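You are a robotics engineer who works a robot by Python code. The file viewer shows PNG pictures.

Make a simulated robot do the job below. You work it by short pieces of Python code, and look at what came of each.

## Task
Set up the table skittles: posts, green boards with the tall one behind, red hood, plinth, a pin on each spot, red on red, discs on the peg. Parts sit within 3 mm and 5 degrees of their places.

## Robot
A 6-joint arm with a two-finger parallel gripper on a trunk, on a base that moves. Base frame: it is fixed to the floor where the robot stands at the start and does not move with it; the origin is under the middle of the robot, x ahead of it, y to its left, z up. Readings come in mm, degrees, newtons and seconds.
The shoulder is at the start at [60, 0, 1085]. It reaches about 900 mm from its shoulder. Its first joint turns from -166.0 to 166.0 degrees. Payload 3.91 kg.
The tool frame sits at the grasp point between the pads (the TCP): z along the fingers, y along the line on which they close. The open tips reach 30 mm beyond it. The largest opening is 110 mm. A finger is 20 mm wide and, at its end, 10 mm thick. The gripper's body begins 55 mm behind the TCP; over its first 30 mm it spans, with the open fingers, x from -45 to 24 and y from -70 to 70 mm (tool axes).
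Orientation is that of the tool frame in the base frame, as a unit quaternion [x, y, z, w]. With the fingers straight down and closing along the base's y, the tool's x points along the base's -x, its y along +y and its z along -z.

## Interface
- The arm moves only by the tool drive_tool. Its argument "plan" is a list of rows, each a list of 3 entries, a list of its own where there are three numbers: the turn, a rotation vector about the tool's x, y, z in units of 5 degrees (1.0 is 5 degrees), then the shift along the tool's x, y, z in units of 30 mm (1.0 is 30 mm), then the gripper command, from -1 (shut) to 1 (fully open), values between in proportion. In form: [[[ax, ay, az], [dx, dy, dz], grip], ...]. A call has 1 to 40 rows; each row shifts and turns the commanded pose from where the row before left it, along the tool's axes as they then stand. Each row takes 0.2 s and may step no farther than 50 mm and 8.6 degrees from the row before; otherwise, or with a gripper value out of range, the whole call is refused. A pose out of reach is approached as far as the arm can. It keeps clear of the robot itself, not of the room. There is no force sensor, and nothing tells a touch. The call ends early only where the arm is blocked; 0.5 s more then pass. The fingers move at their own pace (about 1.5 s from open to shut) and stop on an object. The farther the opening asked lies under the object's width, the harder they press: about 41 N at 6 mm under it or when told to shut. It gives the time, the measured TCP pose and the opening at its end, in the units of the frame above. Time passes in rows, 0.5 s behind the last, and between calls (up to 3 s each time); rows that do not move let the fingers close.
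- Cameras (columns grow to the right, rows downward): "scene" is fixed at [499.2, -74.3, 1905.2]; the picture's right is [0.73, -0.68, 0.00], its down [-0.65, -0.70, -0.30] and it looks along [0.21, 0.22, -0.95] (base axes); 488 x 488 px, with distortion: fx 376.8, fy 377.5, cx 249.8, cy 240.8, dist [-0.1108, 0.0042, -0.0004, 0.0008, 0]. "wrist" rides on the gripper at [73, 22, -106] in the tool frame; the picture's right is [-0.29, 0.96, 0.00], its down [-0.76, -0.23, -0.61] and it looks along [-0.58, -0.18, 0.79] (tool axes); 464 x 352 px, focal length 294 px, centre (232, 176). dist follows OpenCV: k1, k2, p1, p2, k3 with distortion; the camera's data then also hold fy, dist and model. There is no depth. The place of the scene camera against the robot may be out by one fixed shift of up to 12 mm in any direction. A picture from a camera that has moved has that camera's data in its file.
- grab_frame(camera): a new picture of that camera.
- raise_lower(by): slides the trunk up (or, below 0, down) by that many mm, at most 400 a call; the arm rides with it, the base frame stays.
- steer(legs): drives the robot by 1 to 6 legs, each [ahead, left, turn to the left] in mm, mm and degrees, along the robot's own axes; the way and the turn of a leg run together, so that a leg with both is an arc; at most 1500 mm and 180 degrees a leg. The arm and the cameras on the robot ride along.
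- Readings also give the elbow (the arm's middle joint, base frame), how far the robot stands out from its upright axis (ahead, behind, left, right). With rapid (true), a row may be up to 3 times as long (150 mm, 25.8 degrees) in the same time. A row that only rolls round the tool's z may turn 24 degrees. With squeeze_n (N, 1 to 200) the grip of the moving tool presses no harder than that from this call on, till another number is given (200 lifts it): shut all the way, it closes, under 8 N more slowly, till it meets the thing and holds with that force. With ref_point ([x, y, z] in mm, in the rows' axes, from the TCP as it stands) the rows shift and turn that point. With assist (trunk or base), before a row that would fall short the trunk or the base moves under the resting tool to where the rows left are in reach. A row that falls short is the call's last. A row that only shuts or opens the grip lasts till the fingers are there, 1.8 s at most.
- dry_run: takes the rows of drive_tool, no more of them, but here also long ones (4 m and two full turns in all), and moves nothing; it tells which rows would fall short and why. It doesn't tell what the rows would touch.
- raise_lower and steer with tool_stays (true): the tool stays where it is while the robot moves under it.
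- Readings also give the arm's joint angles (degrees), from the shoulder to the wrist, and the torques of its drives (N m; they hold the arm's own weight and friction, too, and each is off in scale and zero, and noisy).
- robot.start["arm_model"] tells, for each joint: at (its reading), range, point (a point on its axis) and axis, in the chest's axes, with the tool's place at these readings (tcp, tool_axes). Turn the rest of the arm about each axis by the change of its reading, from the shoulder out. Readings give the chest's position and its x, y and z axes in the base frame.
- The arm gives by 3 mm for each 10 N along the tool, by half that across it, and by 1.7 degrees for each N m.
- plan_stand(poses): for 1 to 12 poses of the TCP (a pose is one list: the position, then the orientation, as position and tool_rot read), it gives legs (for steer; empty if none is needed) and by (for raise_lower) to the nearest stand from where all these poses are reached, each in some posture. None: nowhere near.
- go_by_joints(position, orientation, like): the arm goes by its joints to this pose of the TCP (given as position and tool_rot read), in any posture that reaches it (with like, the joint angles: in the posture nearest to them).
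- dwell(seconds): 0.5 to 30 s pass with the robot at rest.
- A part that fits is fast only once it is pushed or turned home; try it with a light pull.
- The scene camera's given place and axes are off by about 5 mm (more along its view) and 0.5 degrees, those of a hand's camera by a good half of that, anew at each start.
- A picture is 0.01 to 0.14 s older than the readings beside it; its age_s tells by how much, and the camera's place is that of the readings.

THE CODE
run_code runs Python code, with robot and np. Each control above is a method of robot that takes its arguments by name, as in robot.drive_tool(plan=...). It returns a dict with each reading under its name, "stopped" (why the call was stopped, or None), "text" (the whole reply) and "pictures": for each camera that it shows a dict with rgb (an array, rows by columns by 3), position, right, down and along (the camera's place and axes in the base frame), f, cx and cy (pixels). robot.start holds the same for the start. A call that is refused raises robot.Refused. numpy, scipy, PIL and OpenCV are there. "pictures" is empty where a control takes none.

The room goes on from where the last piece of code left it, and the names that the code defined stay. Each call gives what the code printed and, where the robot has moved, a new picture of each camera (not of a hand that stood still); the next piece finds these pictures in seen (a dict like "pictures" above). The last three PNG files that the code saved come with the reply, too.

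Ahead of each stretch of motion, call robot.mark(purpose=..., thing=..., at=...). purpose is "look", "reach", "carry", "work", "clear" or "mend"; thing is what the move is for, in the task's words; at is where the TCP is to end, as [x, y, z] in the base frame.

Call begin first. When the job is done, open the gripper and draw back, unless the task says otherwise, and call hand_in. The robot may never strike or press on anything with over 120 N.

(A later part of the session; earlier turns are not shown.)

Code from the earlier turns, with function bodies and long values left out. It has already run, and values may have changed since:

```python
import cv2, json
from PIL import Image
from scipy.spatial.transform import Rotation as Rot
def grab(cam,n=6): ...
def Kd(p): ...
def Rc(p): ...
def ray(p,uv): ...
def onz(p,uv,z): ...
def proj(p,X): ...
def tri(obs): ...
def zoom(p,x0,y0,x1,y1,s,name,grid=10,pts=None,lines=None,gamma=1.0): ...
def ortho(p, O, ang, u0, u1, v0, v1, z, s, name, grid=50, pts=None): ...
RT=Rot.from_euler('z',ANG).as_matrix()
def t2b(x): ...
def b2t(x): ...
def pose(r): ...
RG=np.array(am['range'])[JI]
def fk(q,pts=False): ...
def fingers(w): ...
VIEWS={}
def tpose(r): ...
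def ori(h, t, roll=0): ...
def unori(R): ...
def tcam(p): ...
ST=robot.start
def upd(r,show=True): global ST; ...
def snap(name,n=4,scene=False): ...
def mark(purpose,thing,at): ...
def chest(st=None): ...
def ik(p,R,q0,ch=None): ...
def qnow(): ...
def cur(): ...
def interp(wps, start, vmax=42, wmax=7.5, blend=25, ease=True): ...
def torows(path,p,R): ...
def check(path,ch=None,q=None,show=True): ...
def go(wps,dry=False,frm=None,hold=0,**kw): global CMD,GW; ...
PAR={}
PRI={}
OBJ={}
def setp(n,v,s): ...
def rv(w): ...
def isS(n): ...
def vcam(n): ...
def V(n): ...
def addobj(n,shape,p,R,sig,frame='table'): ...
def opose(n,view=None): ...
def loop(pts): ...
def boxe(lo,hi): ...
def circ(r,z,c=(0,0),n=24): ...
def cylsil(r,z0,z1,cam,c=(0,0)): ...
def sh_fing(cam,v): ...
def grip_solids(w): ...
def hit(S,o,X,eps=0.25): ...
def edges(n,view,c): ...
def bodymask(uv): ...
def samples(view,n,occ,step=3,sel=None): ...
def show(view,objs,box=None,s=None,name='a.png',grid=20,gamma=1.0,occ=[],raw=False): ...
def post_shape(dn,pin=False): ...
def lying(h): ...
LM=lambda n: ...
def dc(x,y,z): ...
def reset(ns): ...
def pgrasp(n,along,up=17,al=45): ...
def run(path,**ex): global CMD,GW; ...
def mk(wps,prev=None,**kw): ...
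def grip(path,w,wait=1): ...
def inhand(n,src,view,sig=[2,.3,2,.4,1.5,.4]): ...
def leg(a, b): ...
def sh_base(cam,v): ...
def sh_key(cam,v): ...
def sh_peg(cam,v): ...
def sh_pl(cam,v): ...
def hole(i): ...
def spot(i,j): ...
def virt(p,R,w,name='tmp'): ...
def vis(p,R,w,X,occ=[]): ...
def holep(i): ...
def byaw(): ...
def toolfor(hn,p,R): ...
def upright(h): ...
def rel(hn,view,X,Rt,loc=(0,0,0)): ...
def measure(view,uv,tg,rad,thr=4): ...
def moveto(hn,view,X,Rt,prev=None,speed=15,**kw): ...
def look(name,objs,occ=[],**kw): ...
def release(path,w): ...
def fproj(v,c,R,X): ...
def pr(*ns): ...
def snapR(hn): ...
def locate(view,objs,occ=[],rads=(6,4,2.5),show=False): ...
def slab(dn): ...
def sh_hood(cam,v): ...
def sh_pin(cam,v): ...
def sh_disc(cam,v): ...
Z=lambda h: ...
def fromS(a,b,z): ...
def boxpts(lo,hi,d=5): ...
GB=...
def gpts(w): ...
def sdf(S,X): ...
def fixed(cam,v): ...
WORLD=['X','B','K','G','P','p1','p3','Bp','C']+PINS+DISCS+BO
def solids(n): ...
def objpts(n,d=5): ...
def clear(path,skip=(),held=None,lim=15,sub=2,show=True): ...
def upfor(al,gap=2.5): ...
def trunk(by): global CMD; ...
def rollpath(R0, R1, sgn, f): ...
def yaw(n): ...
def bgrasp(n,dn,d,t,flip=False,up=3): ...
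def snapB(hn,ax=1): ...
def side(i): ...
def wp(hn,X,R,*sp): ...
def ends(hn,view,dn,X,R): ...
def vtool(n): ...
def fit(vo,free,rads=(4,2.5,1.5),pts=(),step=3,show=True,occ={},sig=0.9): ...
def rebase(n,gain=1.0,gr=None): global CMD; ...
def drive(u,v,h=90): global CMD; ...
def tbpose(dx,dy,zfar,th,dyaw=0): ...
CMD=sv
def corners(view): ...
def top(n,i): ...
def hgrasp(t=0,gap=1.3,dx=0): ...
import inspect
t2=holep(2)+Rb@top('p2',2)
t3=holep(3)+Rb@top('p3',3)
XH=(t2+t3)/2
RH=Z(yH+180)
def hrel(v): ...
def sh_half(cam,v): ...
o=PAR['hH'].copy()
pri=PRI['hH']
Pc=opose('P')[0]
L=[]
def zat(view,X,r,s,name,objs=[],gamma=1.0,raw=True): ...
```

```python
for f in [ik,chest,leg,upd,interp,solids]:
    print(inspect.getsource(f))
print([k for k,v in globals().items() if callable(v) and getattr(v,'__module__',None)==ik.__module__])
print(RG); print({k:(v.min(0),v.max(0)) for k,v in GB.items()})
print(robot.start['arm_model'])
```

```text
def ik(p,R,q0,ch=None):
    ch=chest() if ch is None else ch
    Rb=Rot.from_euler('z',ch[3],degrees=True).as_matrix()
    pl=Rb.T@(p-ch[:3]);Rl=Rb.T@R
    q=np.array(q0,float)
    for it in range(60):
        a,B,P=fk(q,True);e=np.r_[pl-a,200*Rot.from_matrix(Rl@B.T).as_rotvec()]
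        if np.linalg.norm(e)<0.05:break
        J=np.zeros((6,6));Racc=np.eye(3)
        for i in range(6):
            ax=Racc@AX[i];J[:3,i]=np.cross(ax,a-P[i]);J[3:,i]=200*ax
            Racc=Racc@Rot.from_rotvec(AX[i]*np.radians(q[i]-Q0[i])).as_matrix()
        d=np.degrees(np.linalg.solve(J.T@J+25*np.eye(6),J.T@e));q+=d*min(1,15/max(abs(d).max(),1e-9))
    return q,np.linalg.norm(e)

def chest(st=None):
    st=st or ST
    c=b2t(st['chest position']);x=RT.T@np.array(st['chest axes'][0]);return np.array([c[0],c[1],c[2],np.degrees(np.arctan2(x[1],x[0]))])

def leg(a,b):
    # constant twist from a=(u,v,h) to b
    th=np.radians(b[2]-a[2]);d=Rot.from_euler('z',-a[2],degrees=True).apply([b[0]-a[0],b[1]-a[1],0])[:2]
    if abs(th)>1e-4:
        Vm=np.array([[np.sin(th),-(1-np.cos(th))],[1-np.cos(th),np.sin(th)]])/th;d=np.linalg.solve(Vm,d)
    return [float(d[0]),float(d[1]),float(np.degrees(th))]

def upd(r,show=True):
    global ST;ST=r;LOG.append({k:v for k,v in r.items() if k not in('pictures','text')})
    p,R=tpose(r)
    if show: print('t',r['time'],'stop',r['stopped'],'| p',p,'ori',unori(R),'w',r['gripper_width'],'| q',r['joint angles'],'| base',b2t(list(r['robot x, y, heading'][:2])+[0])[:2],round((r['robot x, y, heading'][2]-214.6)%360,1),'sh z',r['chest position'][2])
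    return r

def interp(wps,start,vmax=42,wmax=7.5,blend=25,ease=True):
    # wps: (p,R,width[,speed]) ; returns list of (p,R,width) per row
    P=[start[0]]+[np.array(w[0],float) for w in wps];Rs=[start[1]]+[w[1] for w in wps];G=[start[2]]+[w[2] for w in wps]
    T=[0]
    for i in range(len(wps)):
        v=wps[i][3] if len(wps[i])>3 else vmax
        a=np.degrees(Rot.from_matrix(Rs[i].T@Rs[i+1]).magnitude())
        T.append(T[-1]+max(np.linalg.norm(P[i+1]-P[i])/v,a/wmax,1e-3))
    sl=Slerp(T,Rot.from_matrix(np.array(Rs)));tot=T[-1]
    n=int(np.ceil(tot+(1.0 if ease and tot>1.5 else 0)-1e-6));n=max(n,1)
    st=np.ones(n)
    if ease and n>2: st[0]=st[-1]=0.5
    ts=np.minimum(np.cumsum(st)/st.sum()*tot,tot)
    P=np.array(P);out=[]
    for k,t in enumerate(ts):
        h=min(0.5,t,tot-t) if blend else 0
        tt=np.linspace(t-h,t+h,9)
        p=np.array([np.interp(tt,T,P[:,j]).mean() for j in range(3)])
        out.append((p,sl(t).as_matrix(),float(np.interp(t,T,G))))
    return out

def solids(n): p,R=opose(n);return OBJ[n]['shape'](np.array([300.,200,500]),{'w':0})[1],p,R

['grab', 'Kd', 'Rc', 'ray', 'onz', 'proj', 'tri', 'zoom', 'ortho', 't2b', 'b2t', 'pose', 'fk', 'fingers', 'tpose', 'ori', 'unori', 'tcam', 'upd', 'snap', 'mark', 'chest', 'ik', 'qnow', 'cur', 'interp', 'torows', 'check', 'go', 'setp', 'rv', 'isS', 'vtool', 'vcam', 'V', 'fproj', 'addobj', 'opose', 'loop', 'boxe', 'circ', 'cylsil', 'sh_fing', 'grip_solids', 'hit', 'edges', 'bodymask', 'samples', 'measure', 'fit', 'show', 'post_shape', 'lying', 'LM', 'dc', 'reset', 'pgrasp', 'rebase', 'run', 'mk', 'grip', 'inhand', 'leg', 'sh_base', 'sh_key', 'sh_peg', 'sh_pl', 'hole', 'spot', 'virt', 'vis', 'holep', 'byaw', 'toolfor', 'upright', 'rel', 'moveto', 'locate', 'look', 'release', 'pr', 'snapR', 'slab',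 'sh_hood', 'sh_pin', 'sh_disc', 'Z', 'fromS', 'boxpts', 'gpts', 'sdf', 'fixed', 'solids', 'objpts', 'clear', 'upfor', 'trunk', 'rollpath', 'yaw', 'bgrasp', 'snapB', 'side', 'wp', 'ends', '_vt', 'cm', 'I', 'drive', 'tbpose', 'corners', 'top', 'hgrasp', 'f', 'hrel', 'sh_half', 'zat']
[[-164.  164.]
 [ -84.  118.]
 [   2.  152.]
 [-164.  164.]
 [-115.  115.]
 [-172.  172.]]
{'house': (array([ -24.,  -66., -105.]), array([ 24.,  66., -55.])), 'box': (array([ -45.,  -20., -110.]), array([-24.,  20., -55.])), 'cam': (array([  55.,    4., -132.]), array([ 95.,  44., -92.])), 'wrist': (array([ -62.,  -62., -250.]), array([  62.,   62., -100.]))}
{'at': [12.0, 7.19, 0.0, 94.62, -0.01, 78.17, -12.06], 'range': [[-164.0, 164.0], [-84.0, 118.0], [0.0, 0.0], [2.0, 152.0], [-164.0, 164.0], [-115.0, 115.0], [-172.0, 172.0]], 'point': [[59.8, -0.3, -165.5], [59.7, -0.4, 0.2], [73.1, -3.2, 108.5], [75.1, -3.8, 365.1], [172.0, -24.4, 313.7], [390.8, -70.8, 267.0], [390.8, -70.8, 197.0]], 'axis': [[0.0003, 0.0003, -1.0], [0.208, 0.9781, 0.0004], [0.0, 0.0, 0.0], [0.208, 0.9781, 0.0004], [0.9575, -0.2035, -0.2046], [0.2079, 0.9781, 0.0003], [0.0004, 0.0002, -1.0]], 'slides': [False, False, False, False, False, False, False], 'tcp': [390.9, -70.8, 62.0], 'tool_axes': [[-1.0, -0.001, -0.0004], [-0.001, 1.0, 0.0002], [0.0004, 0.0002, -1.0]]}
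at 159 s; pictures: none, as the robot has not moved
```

```python
def hor(psi,th,roll=0): return Z(psi-90)@ori(0,0,90-th)@Z(roll)
def fkw(q,ch):
    Rb_=Z(ch[3]);a,B=fk(q)[:2];return ch[:3]+Rb_@a,Rb_@B
def jpath(q0,q1,ch,w,n=20): return [(*fkw(q0+(q1-q0)*t,ch),w) for t in np.linspace(0,1,n)]
Pc=opose('P')[0];psi=yaw('P')+135;dirP=Z(psi)@[1,0,0];print(psi,Pc-96.4*dirP)
ch0=chest();print(ch0)
for sv in(-480,-520,-560):
    ch=ch0+[0,sv+250.7,0,0]
    print('stand',sv)
    for nm,p,R in[('look',Pc-dirP*250+[0,0,0],hor(psi,3)),('pick',Pc-dirP*95+[0,0,42],hor(psi,17)),('mid',np.array([-450,100,980.]),hor(100,17)),('place',np.array([-689,125,878.]),hor(90,17))]:
        for q0 in([30,40,110,-50,-60,120],[-30,40,110,50,-60,60]):
            q,e=ik(p,R,q0,ch);print('  ',nm,q.round(0),round(e,1))
print(qnow())
```

```text
113.69104083118646 [-229.03   56.89  831.08]
[-415.17 -248.38 1084.2    89.99]
stand -480
   look [ 66.  80.  94. -90. -87.  97.] 0.0
   look [ 66.  80.  94. -90. -87.  97.] 0.0
   pick [ 42.  66.  96. -72. -66. 108.] 0.0
   pick [ 42.  66.  96. -72. -66. 108.] 0.0
   mid [ -0.  45. 115. -12. -53.  94.] 0.0
   mid [ -0.  45. 115. -12. -53.  94.] 0.0
   place [-38.  67.  87.  47. -54.  71.] 0.0
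   place [-38.  67.  87.  47. -54.  71.] 0.0
stand -520
   look [ 60.  80.  91. -85. -86.  99.] 0.0
   look [ 60.  80.  91. -85. -86.  99.] 0.0
   pick [ 38.  67.  90. -70. -63. 113.] 0.0
   pick [ 38.  67.  90. -70. -63. 113.] 0.0
   mid [ -0.  47. 107. -13. -48.  96.] 0.0
   mid [ -0.  47. 107. -13. -48.  96.] 0.0
   place [-35.  69.  80.  47. -50.  67.] 0.0
   place [-35.  69.  80.  47. -50.  67.] 0.0
stand -560
   look [ 55.  80.  87. -80. -85. 103.] 0.0
   look [ 55.  80.  87. -80. -85. 103.] 0.0
   pick [ 35.  69.  83. -70. -61. 117.] 0.0
   pick [ 35.  69.  83. -70. -61. 117.] 0.0
   mid [ -0.  50.  99. -14. -43.  97.] 0.0
   mid [ -0.  50.  99. -14. -43.  97.] 0.0
   place [-33.  72.  73.  47. -45.  64.] 0.0
   place [-33.  72.  73.  47. -45.  64.] 0.0
[-26.4  58.5  43.5  -0.1  77.9 -63.4]
at 159 s; pictures: none, as the robot has not moved
```

```python
S=VIEWS['Sw74']
for px,z in[((113,55),0),((65,150),0),((0,135),800),((95,0),800),((50,75),800),((145,222),250),((75,172),950),((15,80),1400)]:
    print(px,z,onz(S,px,z) if True else 0)
print({k:v for k,v in ST.items() if 'stand' in k})
ortho(S,[0,0],0,-1500,300,-1300,300,0,.5,'a.png',grid=200)
ch=ch0+[0,-500+250.7,0,0]
pl_,Rl_=vtool('w74');q0,e=ik(pl_+[0,0,40],Rl_,qnow());print(q0)
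pL=Pc-dirP*215+[0,0,2];RL=hor(psi,3)
q1,e=ik(pL,RL,[55,80,90,-85,-85,99],ch);print(q1,pL)
jp=jpath(q0,q1,ch,110)
for x in jp: print(x[0].round(0),x[1][:,2].round(2),round(min((v@x[1].T+x[0])[:,2].min() for v in gpts(110).values())))
clear(jp,lim=60);
```

```text
(113, 55) 0 [-1598.51 -1090.79     0.  ]
(65, 150) 0 [ -848.91 -1125.64     0.  ]
(0, 135) 800 [-481.09 -844.6   800.  ]
(95, 0) 800 [-1187.32  -742.69   800.  ]
(50, 75) 800 [-768.93 -762.55  800.  ]
(145, 222) 250 [-438.39 -411.24  250.  ]
(75, 172) 950 [-332.05 -402.28  950.  ]
(15, 80) 1400 [-299.   -300.26 1400.  ]
{'stands out': [669.0, 296.0, 327.0, 296.0]}
[-26.47  56.94  39.69  -0.14  83.3  -63.39]
[ 57.81  79.43  91.92 -82.07 -85.74  98.56] [-181.37  -51.71  833.08]
[-690.  117. 1035.] [ 0.  0. -1.] 1005
[-639.  158. 1008.] [ 0.04  0.11 -0.99] 970
[-585.  192.  983.] [ 0.08  0.21 -0.97] 939
[-529.  219.  961.] [ 0.12  0.3  -0.95] 912
[-473.  239.  942.] [ 0.16  0.38 -0.91] 888
[-419.  252.  924.] [ 0.2   0.46 -0.87] 867
[-368.  259.  907.] [ 0.22  0.52 -0.82] 849
[-322.  259.  891.] [ 0.23  0.58 -0.78] 834
[-280.  253.  875.] [ 0.22  0.64 -0.74] 821
[-245.  242.  860.] [ 0.2   0.68 -0.7 ] 811
[-215.  226.  845.] [ 0.16  0.73 -0.67] 804
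[-192.  205.  832.] [ 0.11  0.77 -0.63] 799
[-175.  181.  819.] [ 0.05  0.8  -0.6 ] 790
[-164.  153.  809.] [-0.02  0.83 -0.56] 771
[-158.  122.  802.] [-0.09  0.86 -0.51] 754
[-157.   90.  799.] [-0.17  0.88 -0.45] 741
[-160.   56.  800.] [-0.24  0.89 -0.37] 735
[-166.   20.  806.] [-0.31  0.91 -0.28] 737
[-174.  -16.  817.] [-0.37  0.91 -0.18] 746
[-181.  -52.  833.] [-0.4   0.91 -0.05] 763
clear: [(('fing', 'X'), (-17.5, 13)), (('cam', 'X'), (-17.4, 13)), (('house', 'X'), (-17.3, 14.5)), (('cam', 'P'), (-5.0, 10.5)), (('fing', 'P'), (-5.0, 11.5)), (('house', 'n3'), (-3.1, 12)), (('house', 'n4'), (-3.1, 15)), (('box', 'n4'), (-3.1, 15)), (('fing', 'n1'), (-2.8, 9)), (('wrist', 'n4'), (-2.8, 12.5))]
at 159 s; pictures: a.png
```

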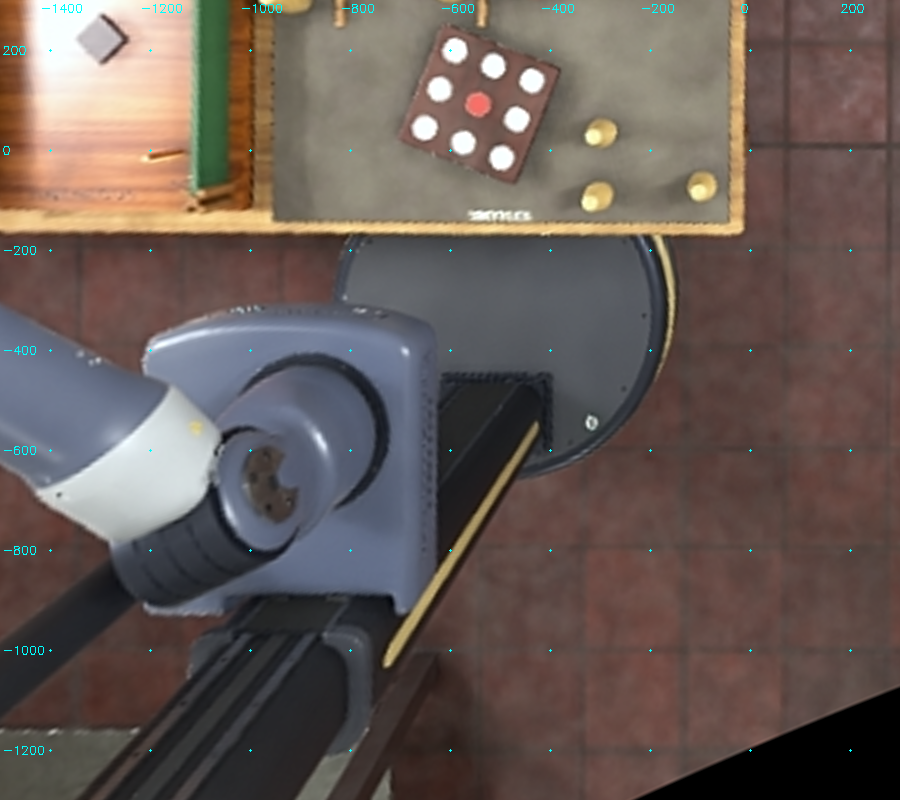

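```python
print(b2t([0,0,0]),[ (n,(b2t(list(v['st']['robot x, y, heading'][:2])+[0])[:2]).round(0)) for n,v in VIEWS.items() if isS(n) and v.get('st')][::6])
zoom(VIEWS['Sw74'],0,0,200,240,4,'a.png',grid=20,gamma=.7)
print([n for n in VIEWS if isS(n)][:5])
zoom(robot.start['pictures']['scene'],0,0,488,488,2,'b.png',grid=20,gamma=.7)
```

```text
[ 428.8  -138.49    0.  ] [('Sw1', array([373., 175.])), ('Sw18', array([-377., -322.])), ('Sw33', array([-377., -322.])), ('Sw43', array([-377., -322.])), ('Sw51', array([-377., -322.])), ('Sw58', array([-414., -251.])), ('Sw65', array([-414., -251.])), ('Sw71', array([-414., -251.]))]
['Sw1', 'Sw2', 'S0', 'Sw3', 'Sw6']
at 159 s; pictures: a.png, b.png
```

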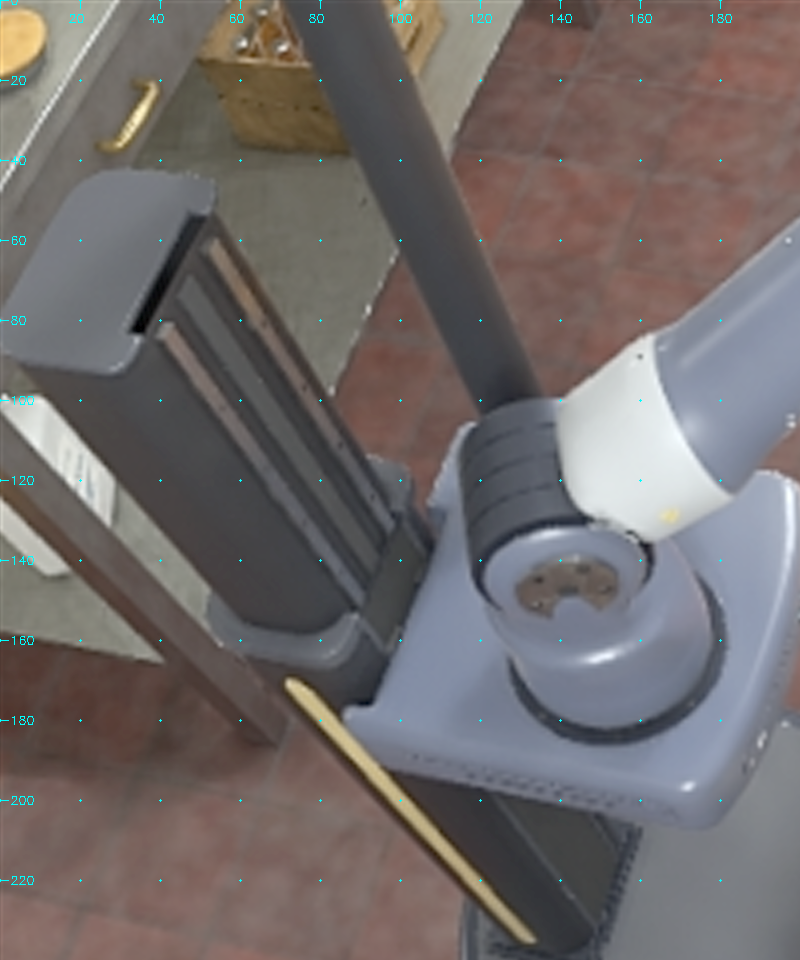

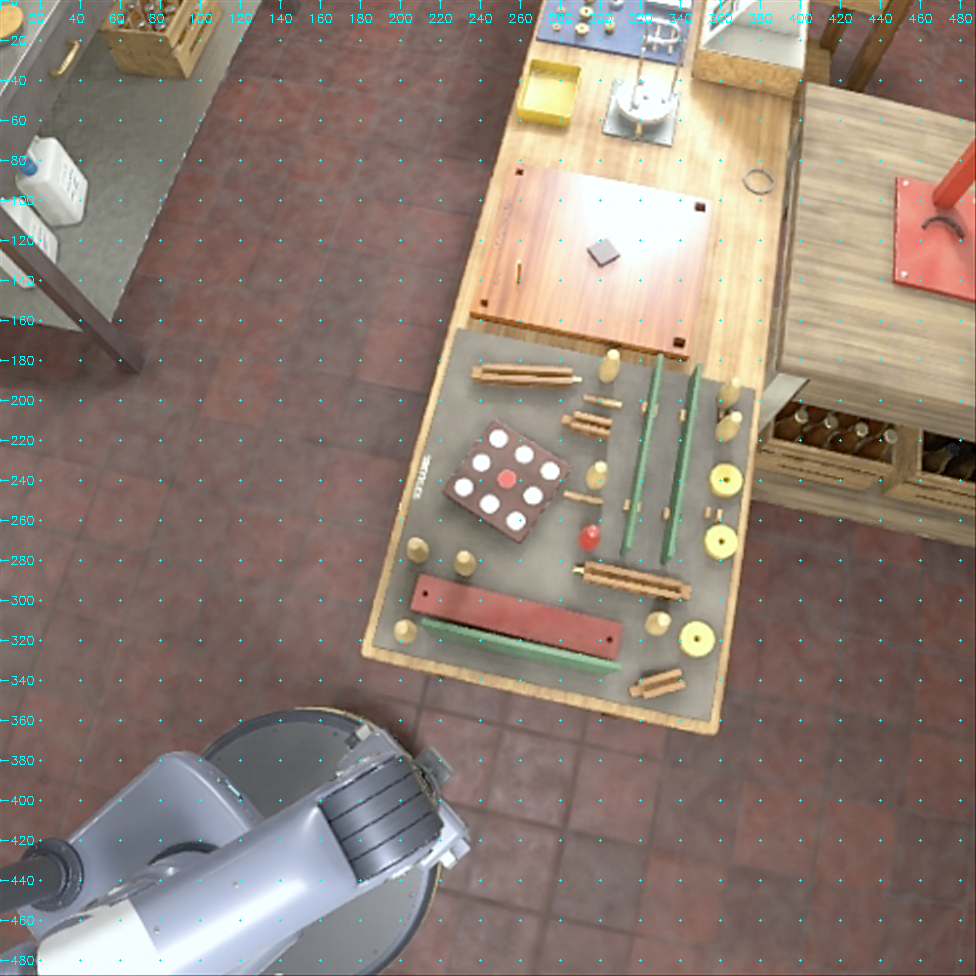

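```python
ch=ch0+[0,-490+250.7,0,0]
pM=np.array([-480,30,1010.]);RM=hor(100,12)
q1,e=ik(pM,RM,[0,45,110,-13,-48,96],ch);print(q1,e)
jp=jpath(q0,q1,ch,110,12)
for x in jp: print(x[0].round(0),x[1][:,2].round(2),round(min((v@x[1].T+x[0])[:,2].min() for v in gpts(110).values())))
addobj('hood',sh_hood,XH+[0.3,0.3,2],RH,[1,1,2,.3,.3,.3]);WORLD.append('hood')
clear(jp,lim=80);
pL=Pc-dirP*215+[0,0,2];RL=hor(psi,3)
pth=interp([(pL+[-40,-25,70],hor(110,6),110),(pL,RL,110,30)],(pM,RM,110))
check(pth,ch,q1);clear(pth,lim=60)
print(solids('X')[0])
X=[Pc+Z(yaw('P'))@[68*a,68*b,0] for a in(-1,1) for b in(-1,1)]+[Pc-[0,0,21]]
print(vis(pL,RL,110,X))
```

```text
[ -6.66  39.22 126.23  -3.66 -63.48  90.91] 0.0006340699949671489
[-690.  127. 1035.] [ 0.  0. -1.] 1005
[-676.  144. 1009.] [-0.05  0.12 -0.99] 972
[-659.  157.  987.] [-0.09  0.23 -0.97] 946
[-640.  165.  970.] [-0.12  0.34 -0.93] 929
[-620.  167.  957.] [-0.15  0.45 -0.88] 921
[-599.  164.  950.] [-0.17  0.56 -0.81] 916
[-578.  156.  947.] [-0.18  0.65 -0.74] 904
[-557.  141.  950.] [-0.19  0.74 -0.65] 897
[-536.  121.  957.] [-0.19  0.81 -0.55] 895
[-516.   96.  970.] [-0.19  0.88 -0.44] 901
[-497.   65.  988.] [-0.18  0.93 -0.33] 916
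[-480.   30. 1010.] [-0.17  0.96 -0.21] 939
clear: [(('fing', 'sR'), (34.2, 6)), (('fing', 'p0'), (62.0, 9.5)), (('house', 'p0'), (72.6, 8)), (('cam', 'p0'), (73.1, 6.5)), (('fing', 'B'), (79.5, 7))]
rows 11 ik err 0.05 margin [105.  39.  23.  81.  29.  74.] max step [10.  5.  7. 12.  7.  2.] end [ 59.  79.  93. -83. -86.  98.]
clear: [(('fing', 'X'), (20.9, 10))]
[('b', [-505, 10, 790], [11, 497, 810.6]), ('b', [-1800, -2, 770], [22, 505, 805]), ('b', [-440, 320, 810.6], [-420, 328, 826.6]), ('b', [-440, 338, 810.6], [-420, 346, 826.6]), ('b', [-281, 320, 810.6], [-261, 328, 826.6]), ('b', [-281, 338, 810.6], [-261, 346, 826.6]), ('b', [-440, 380, 810.6], [-420, 388, 826.6]), ('b', [-440, 398, 810.6], [-420, 406, 826.6]), ('b', [-281, 380, 810.6], [-261, 388, 826.6]), ('b', [-281, 398, 810.6], [-261, 406, 826.6]), ('b', [-452, 444, 810.6], [-432, 452, 826.6]), ('b', [-452, 462, 810.6], [-432, 470, 826.6]), ('b', [-295, 444, 810.6], [-275, 452, 826.6]), ('b', [-295, 462, 810.6], [-275, 470, 826.6]), ('b', [-435, 232, 810.6], [-423, 294, 820.6]), ('b', [-274, 232, 810.6], [-262, 294, 820.6]), ('b', [-1110, 0, 800], [-925, 110, 860]), ('b', [-1110, 170, 800], [-930, 300, 1100])]
[(209, -82, False), (242, 18, True), (237, 69, True), (262, 119, True), (220, 43, True)]
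at 159 s; pictures: none, as the robot has not moved
```

```python
a,B=vtool('w74')
up=a+[-.5,-.5,85]
mark('clear','red hood',up)
path=mk([(CMD[0]+[0,0,7.5],CMD[1],0,10)])
path=grip(path,72,wait=0)
path=mk([(up,CMD[1],72)],path)
run(path)
look('w75',['K','sL'],occ=['hood'],scene=True)
fit({'w75':['hood']},['hood'],rads=(3,2,1.5))
show('w75',['hood','K','sL'],box=[0,0,464,352],s=2,name='a.png')
show('Sw75',['hood','p2'],box=[330,60,385,180],s=8,name='b.png',raw=True)
```

```text
t 161.0 stop None | p [-688.49  365.38 1081.8 ] ori [179.84  -0.18  -0.19] w 71.9 | q [-26.4, 54.9, 0.0, 35.1, -0.2, 90.0, -63.4] | base [-414.23 -250.72] 89.9 sh z 1083.4
   meas-cmd [ 2.25 -0.09  2.08] [-0.02  0.06 -0.18] tq [0.2, -23.6, -0.1, -6.02, -0.1, -0.26, -0.05]
w75 corr [ 0.24  1.23  0.46  0.08  0.1  -0.06] est-cmd [0.5  0.41 1.19] [-0.09  0.04 -0.2 ]
res {'w75': (270, 0.26)}
  hood [-0.    0.05 -0.56 -0.08  0.28  0.19] +- [1.   0.07 0.47 0.28 0.27 0.06] -> p [-688.96  365.43  962.06]
at 161 s; pictures: scene, wrist, a.png, b.png
```

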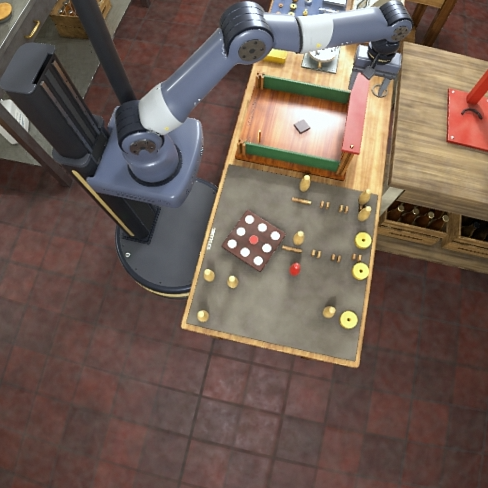

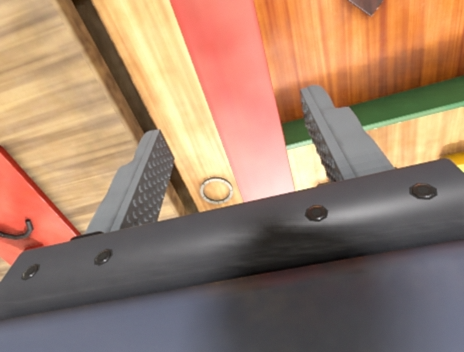

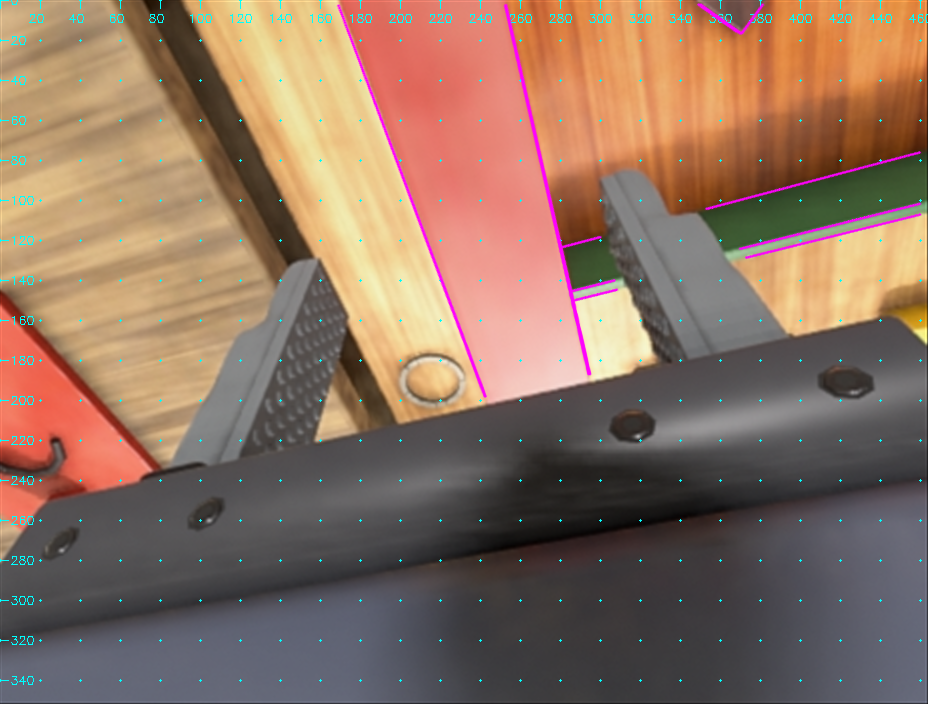

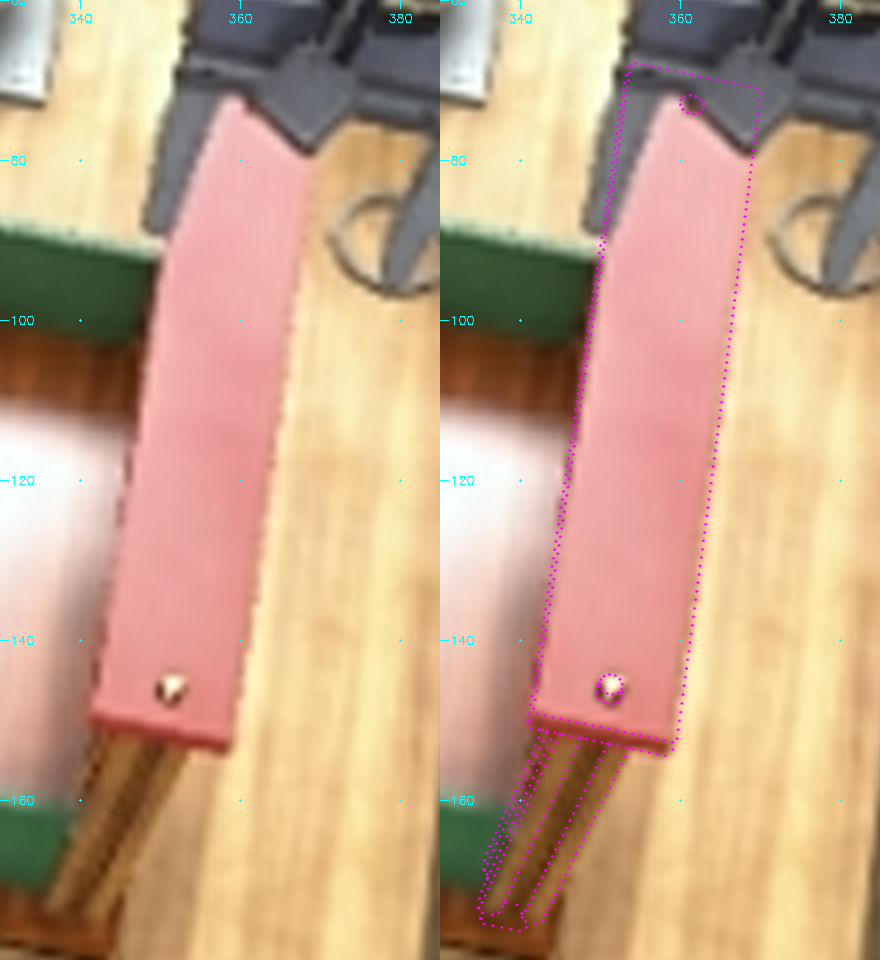

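```python
left=Z(psi+90)@[1,0,0]
pL=Pc-dirP*215+left*35+[0,0,2];RL=hor(psi,3)
mark('reach','plinth',Pc-dirP*95+[0,0,42])
drive(-415,-490)
pM=np.array([-470,10,1040.]);RM=hor(100,12)
q1,e=ik(pM,RM,[0,45,110,-13,-48,96]);print(q1,e)
jp=jpath(qnow(),q1,chest(),72,12)
for x in jp: print(x[0].round(0),x[1][:,2].round(2),round(min((v@x[1].T+x[0])[:,2].min() for v in gpts(72).values())))
clear(jp,lim=100)
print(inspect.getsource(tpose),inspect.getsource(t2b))
```

```text
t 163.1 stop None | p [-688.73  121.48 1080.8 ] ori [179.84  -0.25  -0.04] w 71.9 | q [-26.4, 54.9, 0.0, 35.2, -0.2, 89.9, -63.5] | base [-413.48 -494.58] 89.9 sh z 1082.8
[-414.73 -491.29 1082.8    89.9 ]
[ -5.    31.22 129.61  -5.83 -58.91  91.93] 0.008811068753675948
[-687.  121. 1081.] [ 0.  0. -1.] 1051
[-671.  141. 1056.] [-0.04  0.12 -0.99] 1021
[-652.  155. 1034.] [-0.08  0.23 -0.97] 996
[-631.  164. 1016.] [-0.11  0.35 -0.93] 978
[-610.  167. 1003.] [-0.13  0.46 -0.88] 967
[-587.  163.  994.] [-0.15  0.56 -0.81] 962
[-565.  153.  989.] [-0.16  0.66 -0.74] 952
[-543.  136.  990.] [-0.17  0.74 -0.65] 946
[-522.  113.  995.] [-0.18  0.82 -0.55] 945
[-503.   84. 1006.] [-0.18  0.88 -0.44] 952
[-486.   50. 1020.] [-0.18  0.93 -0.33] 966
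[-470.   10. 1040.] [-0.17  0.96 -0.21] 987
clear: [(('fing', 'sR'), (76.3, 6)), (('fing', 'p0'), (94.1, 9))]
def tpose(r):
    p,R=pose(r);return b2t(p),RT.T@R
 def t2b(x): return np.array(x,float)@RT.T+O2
at 163 s; pictures: scene, wrist
```

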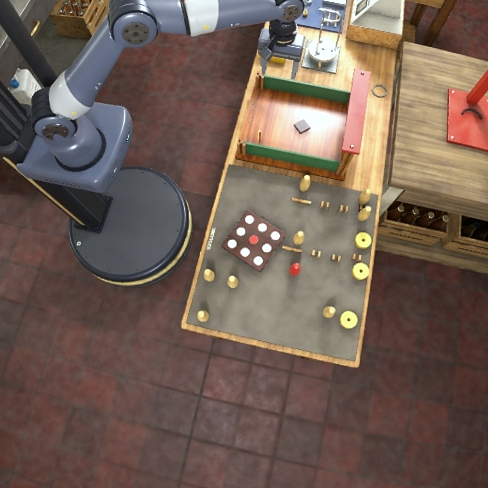

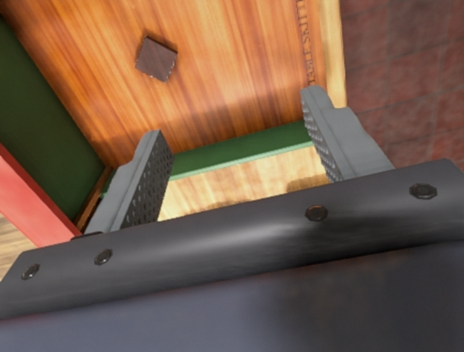

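```python
snap('w76',scene=True)
def gbj(p,R,q):
    global CMD
    r=upd(robot.go_by_joints(position=[float(x) for x in t2b(p)],orientation=[float(x) for x in Rot.from_matrix(RT@R).as_quat()],like=[float(x) for x in np.insert(q,2,0)]))
    if r['stopped']: print(r['text'])
    CMD=(np.array(p,float),R.copy());return r
pM=np.array([-460,15,1018.]);RM=hor(100,12)
q1,e=ik(pM,RM,[0,45,110,-13,-48,96]);jp=jpath(qnow(),q1,chest(),72,20);print(min(x[0][2] for x in jp));clear(jp,lim=100)
gbj(pM,RM,q1)
look('w77',[],scene=True)
path=mk([(pL+[-50,-22,70],hor(109,6),110),(pL,RL,110,30)])
check(path);clear(path,lim=60)
r=robot.dry_run(plan=torows(path,*CMD));print(r['text'])
```

```text
966.6337645192785
clear: [(('fing', 'sR'), (60.5, 10)), (('cam', 'p0'), (86.6, 12)), (('fing', 'p0'), (88.2, 16)), (('cam', 'sR'), (94.6, 12)), (('fing', 'G'), (97.7, 8.5)), (('house', 'p0'), (99.9, 14))]
t 167.7 stop None | p [-459.8    15.18 1018.2 ] ori [ 9.83 -0.18 77.97] w 71.9 | q [-2.6, 36.6, 0.0, 128.6, -8.2, -63.3, 92.3] | base [-413.42 -494.5 ] 89.9 sh z 1083.0
w77 corr [ 0.05 -0.32  0.68  0.    0.    0.  ] est-cmd [ 0.15  0.5  -0.48] [-0.04  0.14 -0.11]
rows 10 ik err 0.02 margin [107.  39.  21.  83.  28.  79.] max step [10.  6.  7. 12.  8.  3.] end [ 57.  79.  99. -81. -87.  92.]
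clear: [(('fing', 'X'), (35.0, 9))]
every row is in reach
at 168 s; pictures: scene, wrist
```

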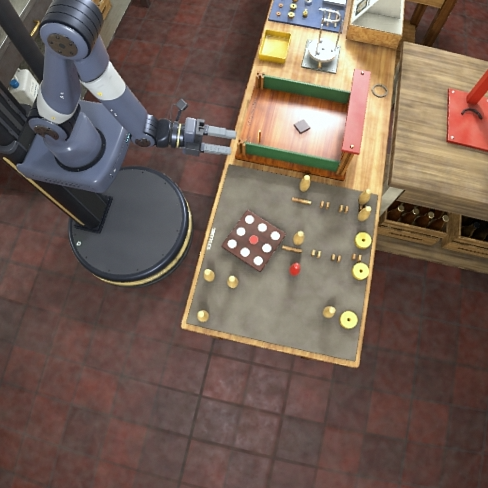

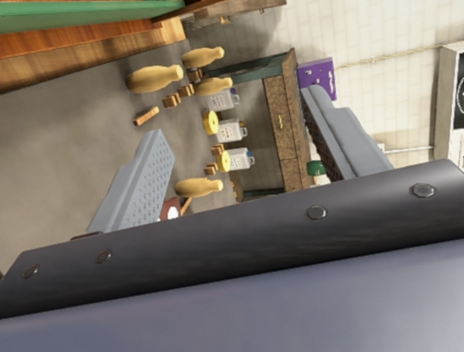

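```python
path=mk([(pL+[-50,-22,70],hor(109,6),110,36),(pL,RL,110,28)])
run(path)
look('w78',[],scene=True)
def rot(name,k=1): Image.fromarray(np.ascontiguousarray(np.rot90(np.array(Image.open(name)),k))).save(name)
show('w78',['P'],box=[150,0,320,200],s=6,name='a.png',gamma=.7);rot('a.png')
zoom(VIEWS['w78'],180,0,290,180,7,'b.png',grid=0,gamma=.55);rot('b.png')
```

```text
t 171.1 stop None | p [-213.18  -66.88  833.2 ] ori [23.57 -0.03 86.77] w 110.2 | q [57.5, 79.0, 0.0, 98.9, -81.4, -86.5, 92.0] | base [-413.42 -494.5 ] 89.9 sh z 1084.4
   meas-cmd [ 0.24 -1.1   0.12] [-0.22 -0.06 -0.12] tq [-0.35, -18.86, -0.11, 1.29, 0.02, -1.37, -0.01]
w78 corr [ 0.16 -0.33 -0.03  0.    0.    0.  ] est-cmd [ 0.09 -0.77  0.14] [-0.17 -0.08 -0.09]
at 171 s; pictures: scene, wrist, a.png, b.png
```

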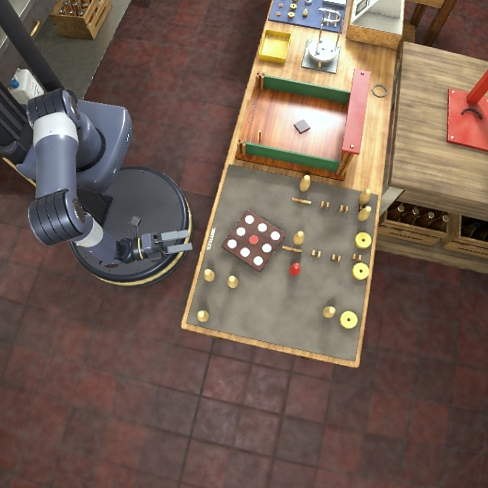

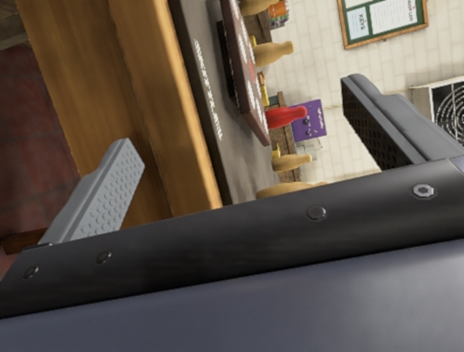

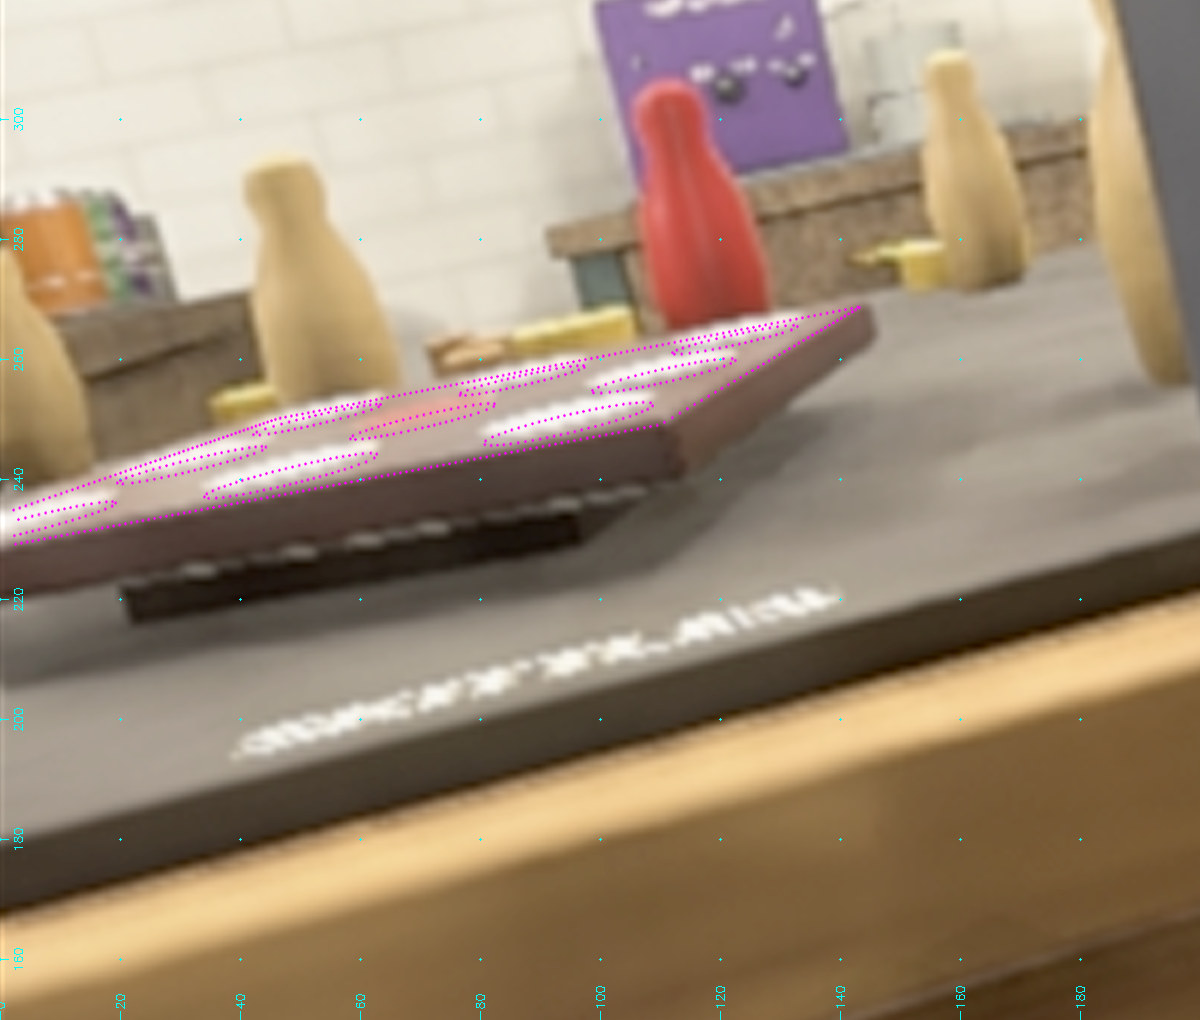

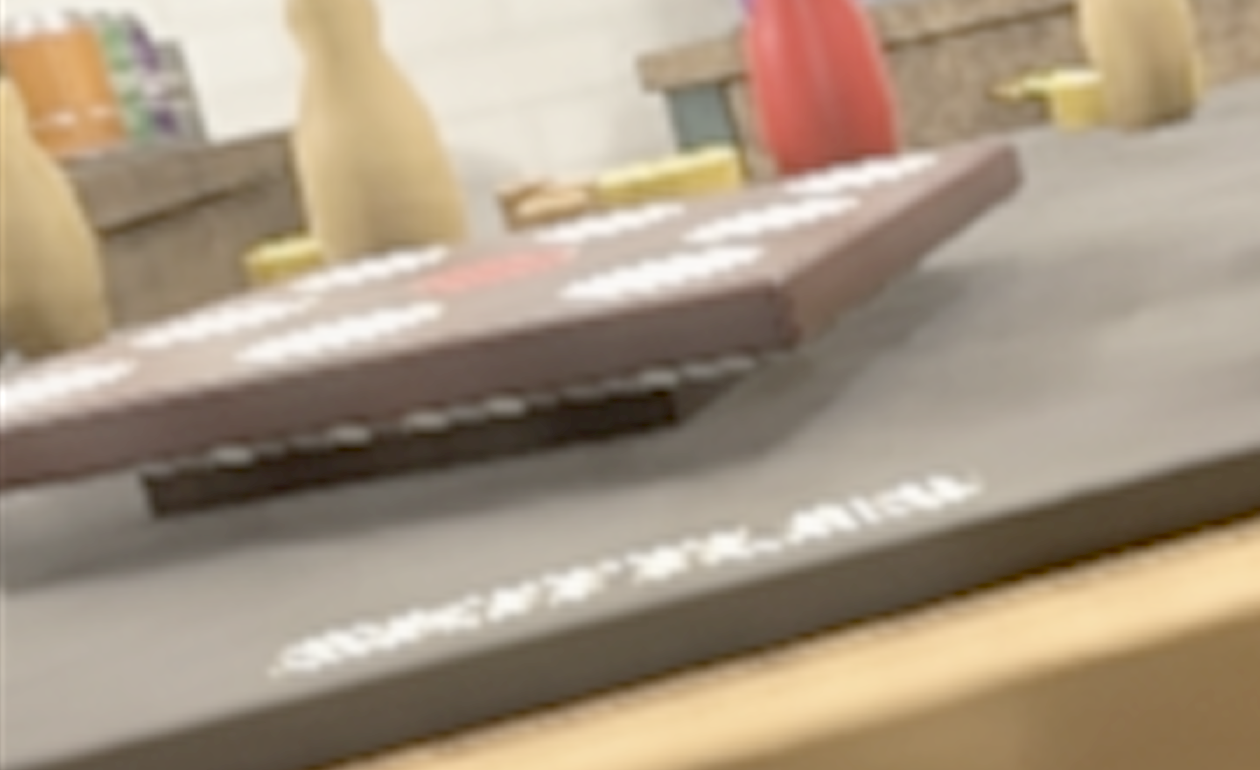

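```python
setp('dF',np.array([40.,21.,8.5,68.6]),np.array([5,3,2,1.]))
def sh_pl2(cam,v):
    h,p,r,_=PAR['dP'];f,H,T,h=PAR['dF'];E=boxe([-h,-h,-T],[h,h,0]);b=boxe([-f,-f,-H],[f,f,-T]);E+=b[:4]+b[8:]
    for i in(-1,0,1):
        for j in(-1,0,1): E+=circ(r,0,(i*p,j*p),16)
    return E,[('b',[-h,-h,-T],[h,h,0]),('b',[-f,-f,-H],[f,f,-T])]
OBJ['P']['shape']=sh_pl2
print(PRI['P'],PAR['P'])
fit({'w78':['P']},['v_w78','dF'],rads=(5,3,2,1.5))
fit({'w78':['P'],'w57':['P'],'w26':['P'],'w56':['P']},['v_w78','dF','P'],rads=(2,1.5))
show('w78',['P'],box=[200,0,280,160],s=8,name='a.png',gamma=.6);rot('a.png')
print(opose('P')[0],yaw('P'))
```

```text
(array([0., 0., 0., 0., 0., 0.]), array([10., 10., 10.,  0.,  0.,  5.])) [ 6.24 -0.83  3.08  0.    0.   -0.31]
res {'w78': (328, 0.25)}
  v_w78 [-0.16 -0.35 -1.07 -0.07  0.01  0.02] +- [0.32 0.53 0.22 0.06 0.06 0.07] 
  dF [40.01 22.22 10.03 69.34] +- [0.36 0.21 0.18 0.52] 
res {'w78': (328, 0.26), 'w57': (353, 0.38), 'w26': (288, 0.25), 'w56': (165, 0.35)}
  v_w78 [-0.53 -0.4  -0.51 -0.04  0.01  0.05] +- [0.33 0.53 0.28 0.05 0.06 0.07] 
  dF [39.96 22.33 10.38 68.71] +- [0.37 0.21 0.14 0.07] 
  P [ 5.59 -0.47  3.79  0.    0.   -0.38] +- [0.15 0.08 0.21 0.   0.   0.07] -> p [-268.41  145.53  831.79]
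[-268.41  145.53  831.79] -21.37514068639483
at 171 s; pictures: a.png
```

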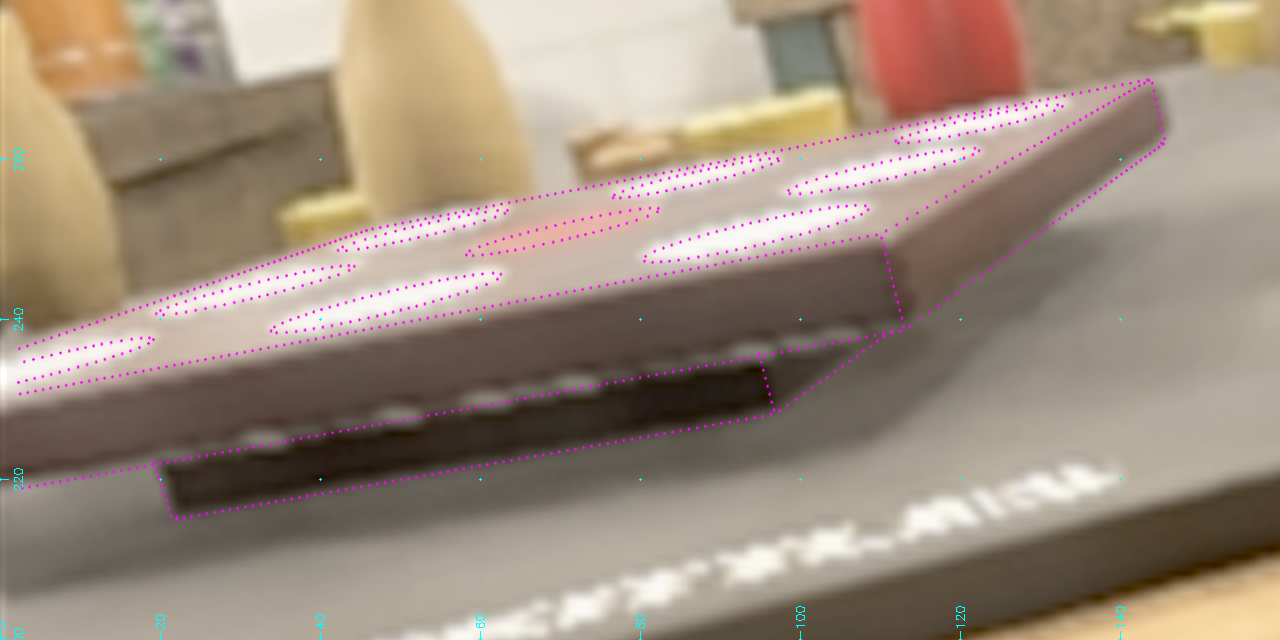

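```python
def toolpx(view,X):
    a,B=vtool(view);c,Rr=vcam(view);return fproj(VIEWS[view],c,Rr,np.array(X,float).reshape(-1,3)@B.T+a)
def toolrect(view,x,y0,y1,z0,z1,s,name,gamma=.8):
    # picture of the plane tool-x = x : right = z, up = y
    Zz,Yy=np.meshgrid(np.arange(z0,z1,1/s),np.arange(y1,y0,-1/s));uv=toolpx(view,np.c_[np.full(Zz.size,x),Yy.ravel(),Zz.ravel()]).reshape(*Zz.shape,2).astype(np.float32)
    o=cv2.remap(VIEWS[view]['rgb'],uv[...,0]-0.0,uv[...,1]-0.0,cv2.INTER_CUBIC);o=np.ascontiguousarray((255*(o/255.)**gamma).astype(np.uint8))
    for z in range(int(np.ceil(z0/5))*5,int(z1),5):
        cv2.putText(o,str(z),(int((z-z0)*s)-8,12),0,.4,(0,255,255),1)
        for y in range(int(np.ceil(y0/5))*5,int(y1),5): cv2.circle(o,(int((z-z0)*s),int((y1-y)*s)),1,(0,255,255),-1)
    for y in range(int(np.ceil(y0/5))*5,int(y1),5): cv2.putText(o,str(y),(2,int((y1-y)*s)+4),0,.4,(0,255,255),1)
    Image.fromarray(o).save(name)
toolrect('w78',10,-80,-35,-50,40,13,'a.png')
toolrect('w78',10,40,80,-50,40,13,'b.png',.5)
zoom(VIEWS['w78'],30,125,160,255,8,'c.png')
```

```text
at 171 s; pictures: a.png, b.png, c.png
```

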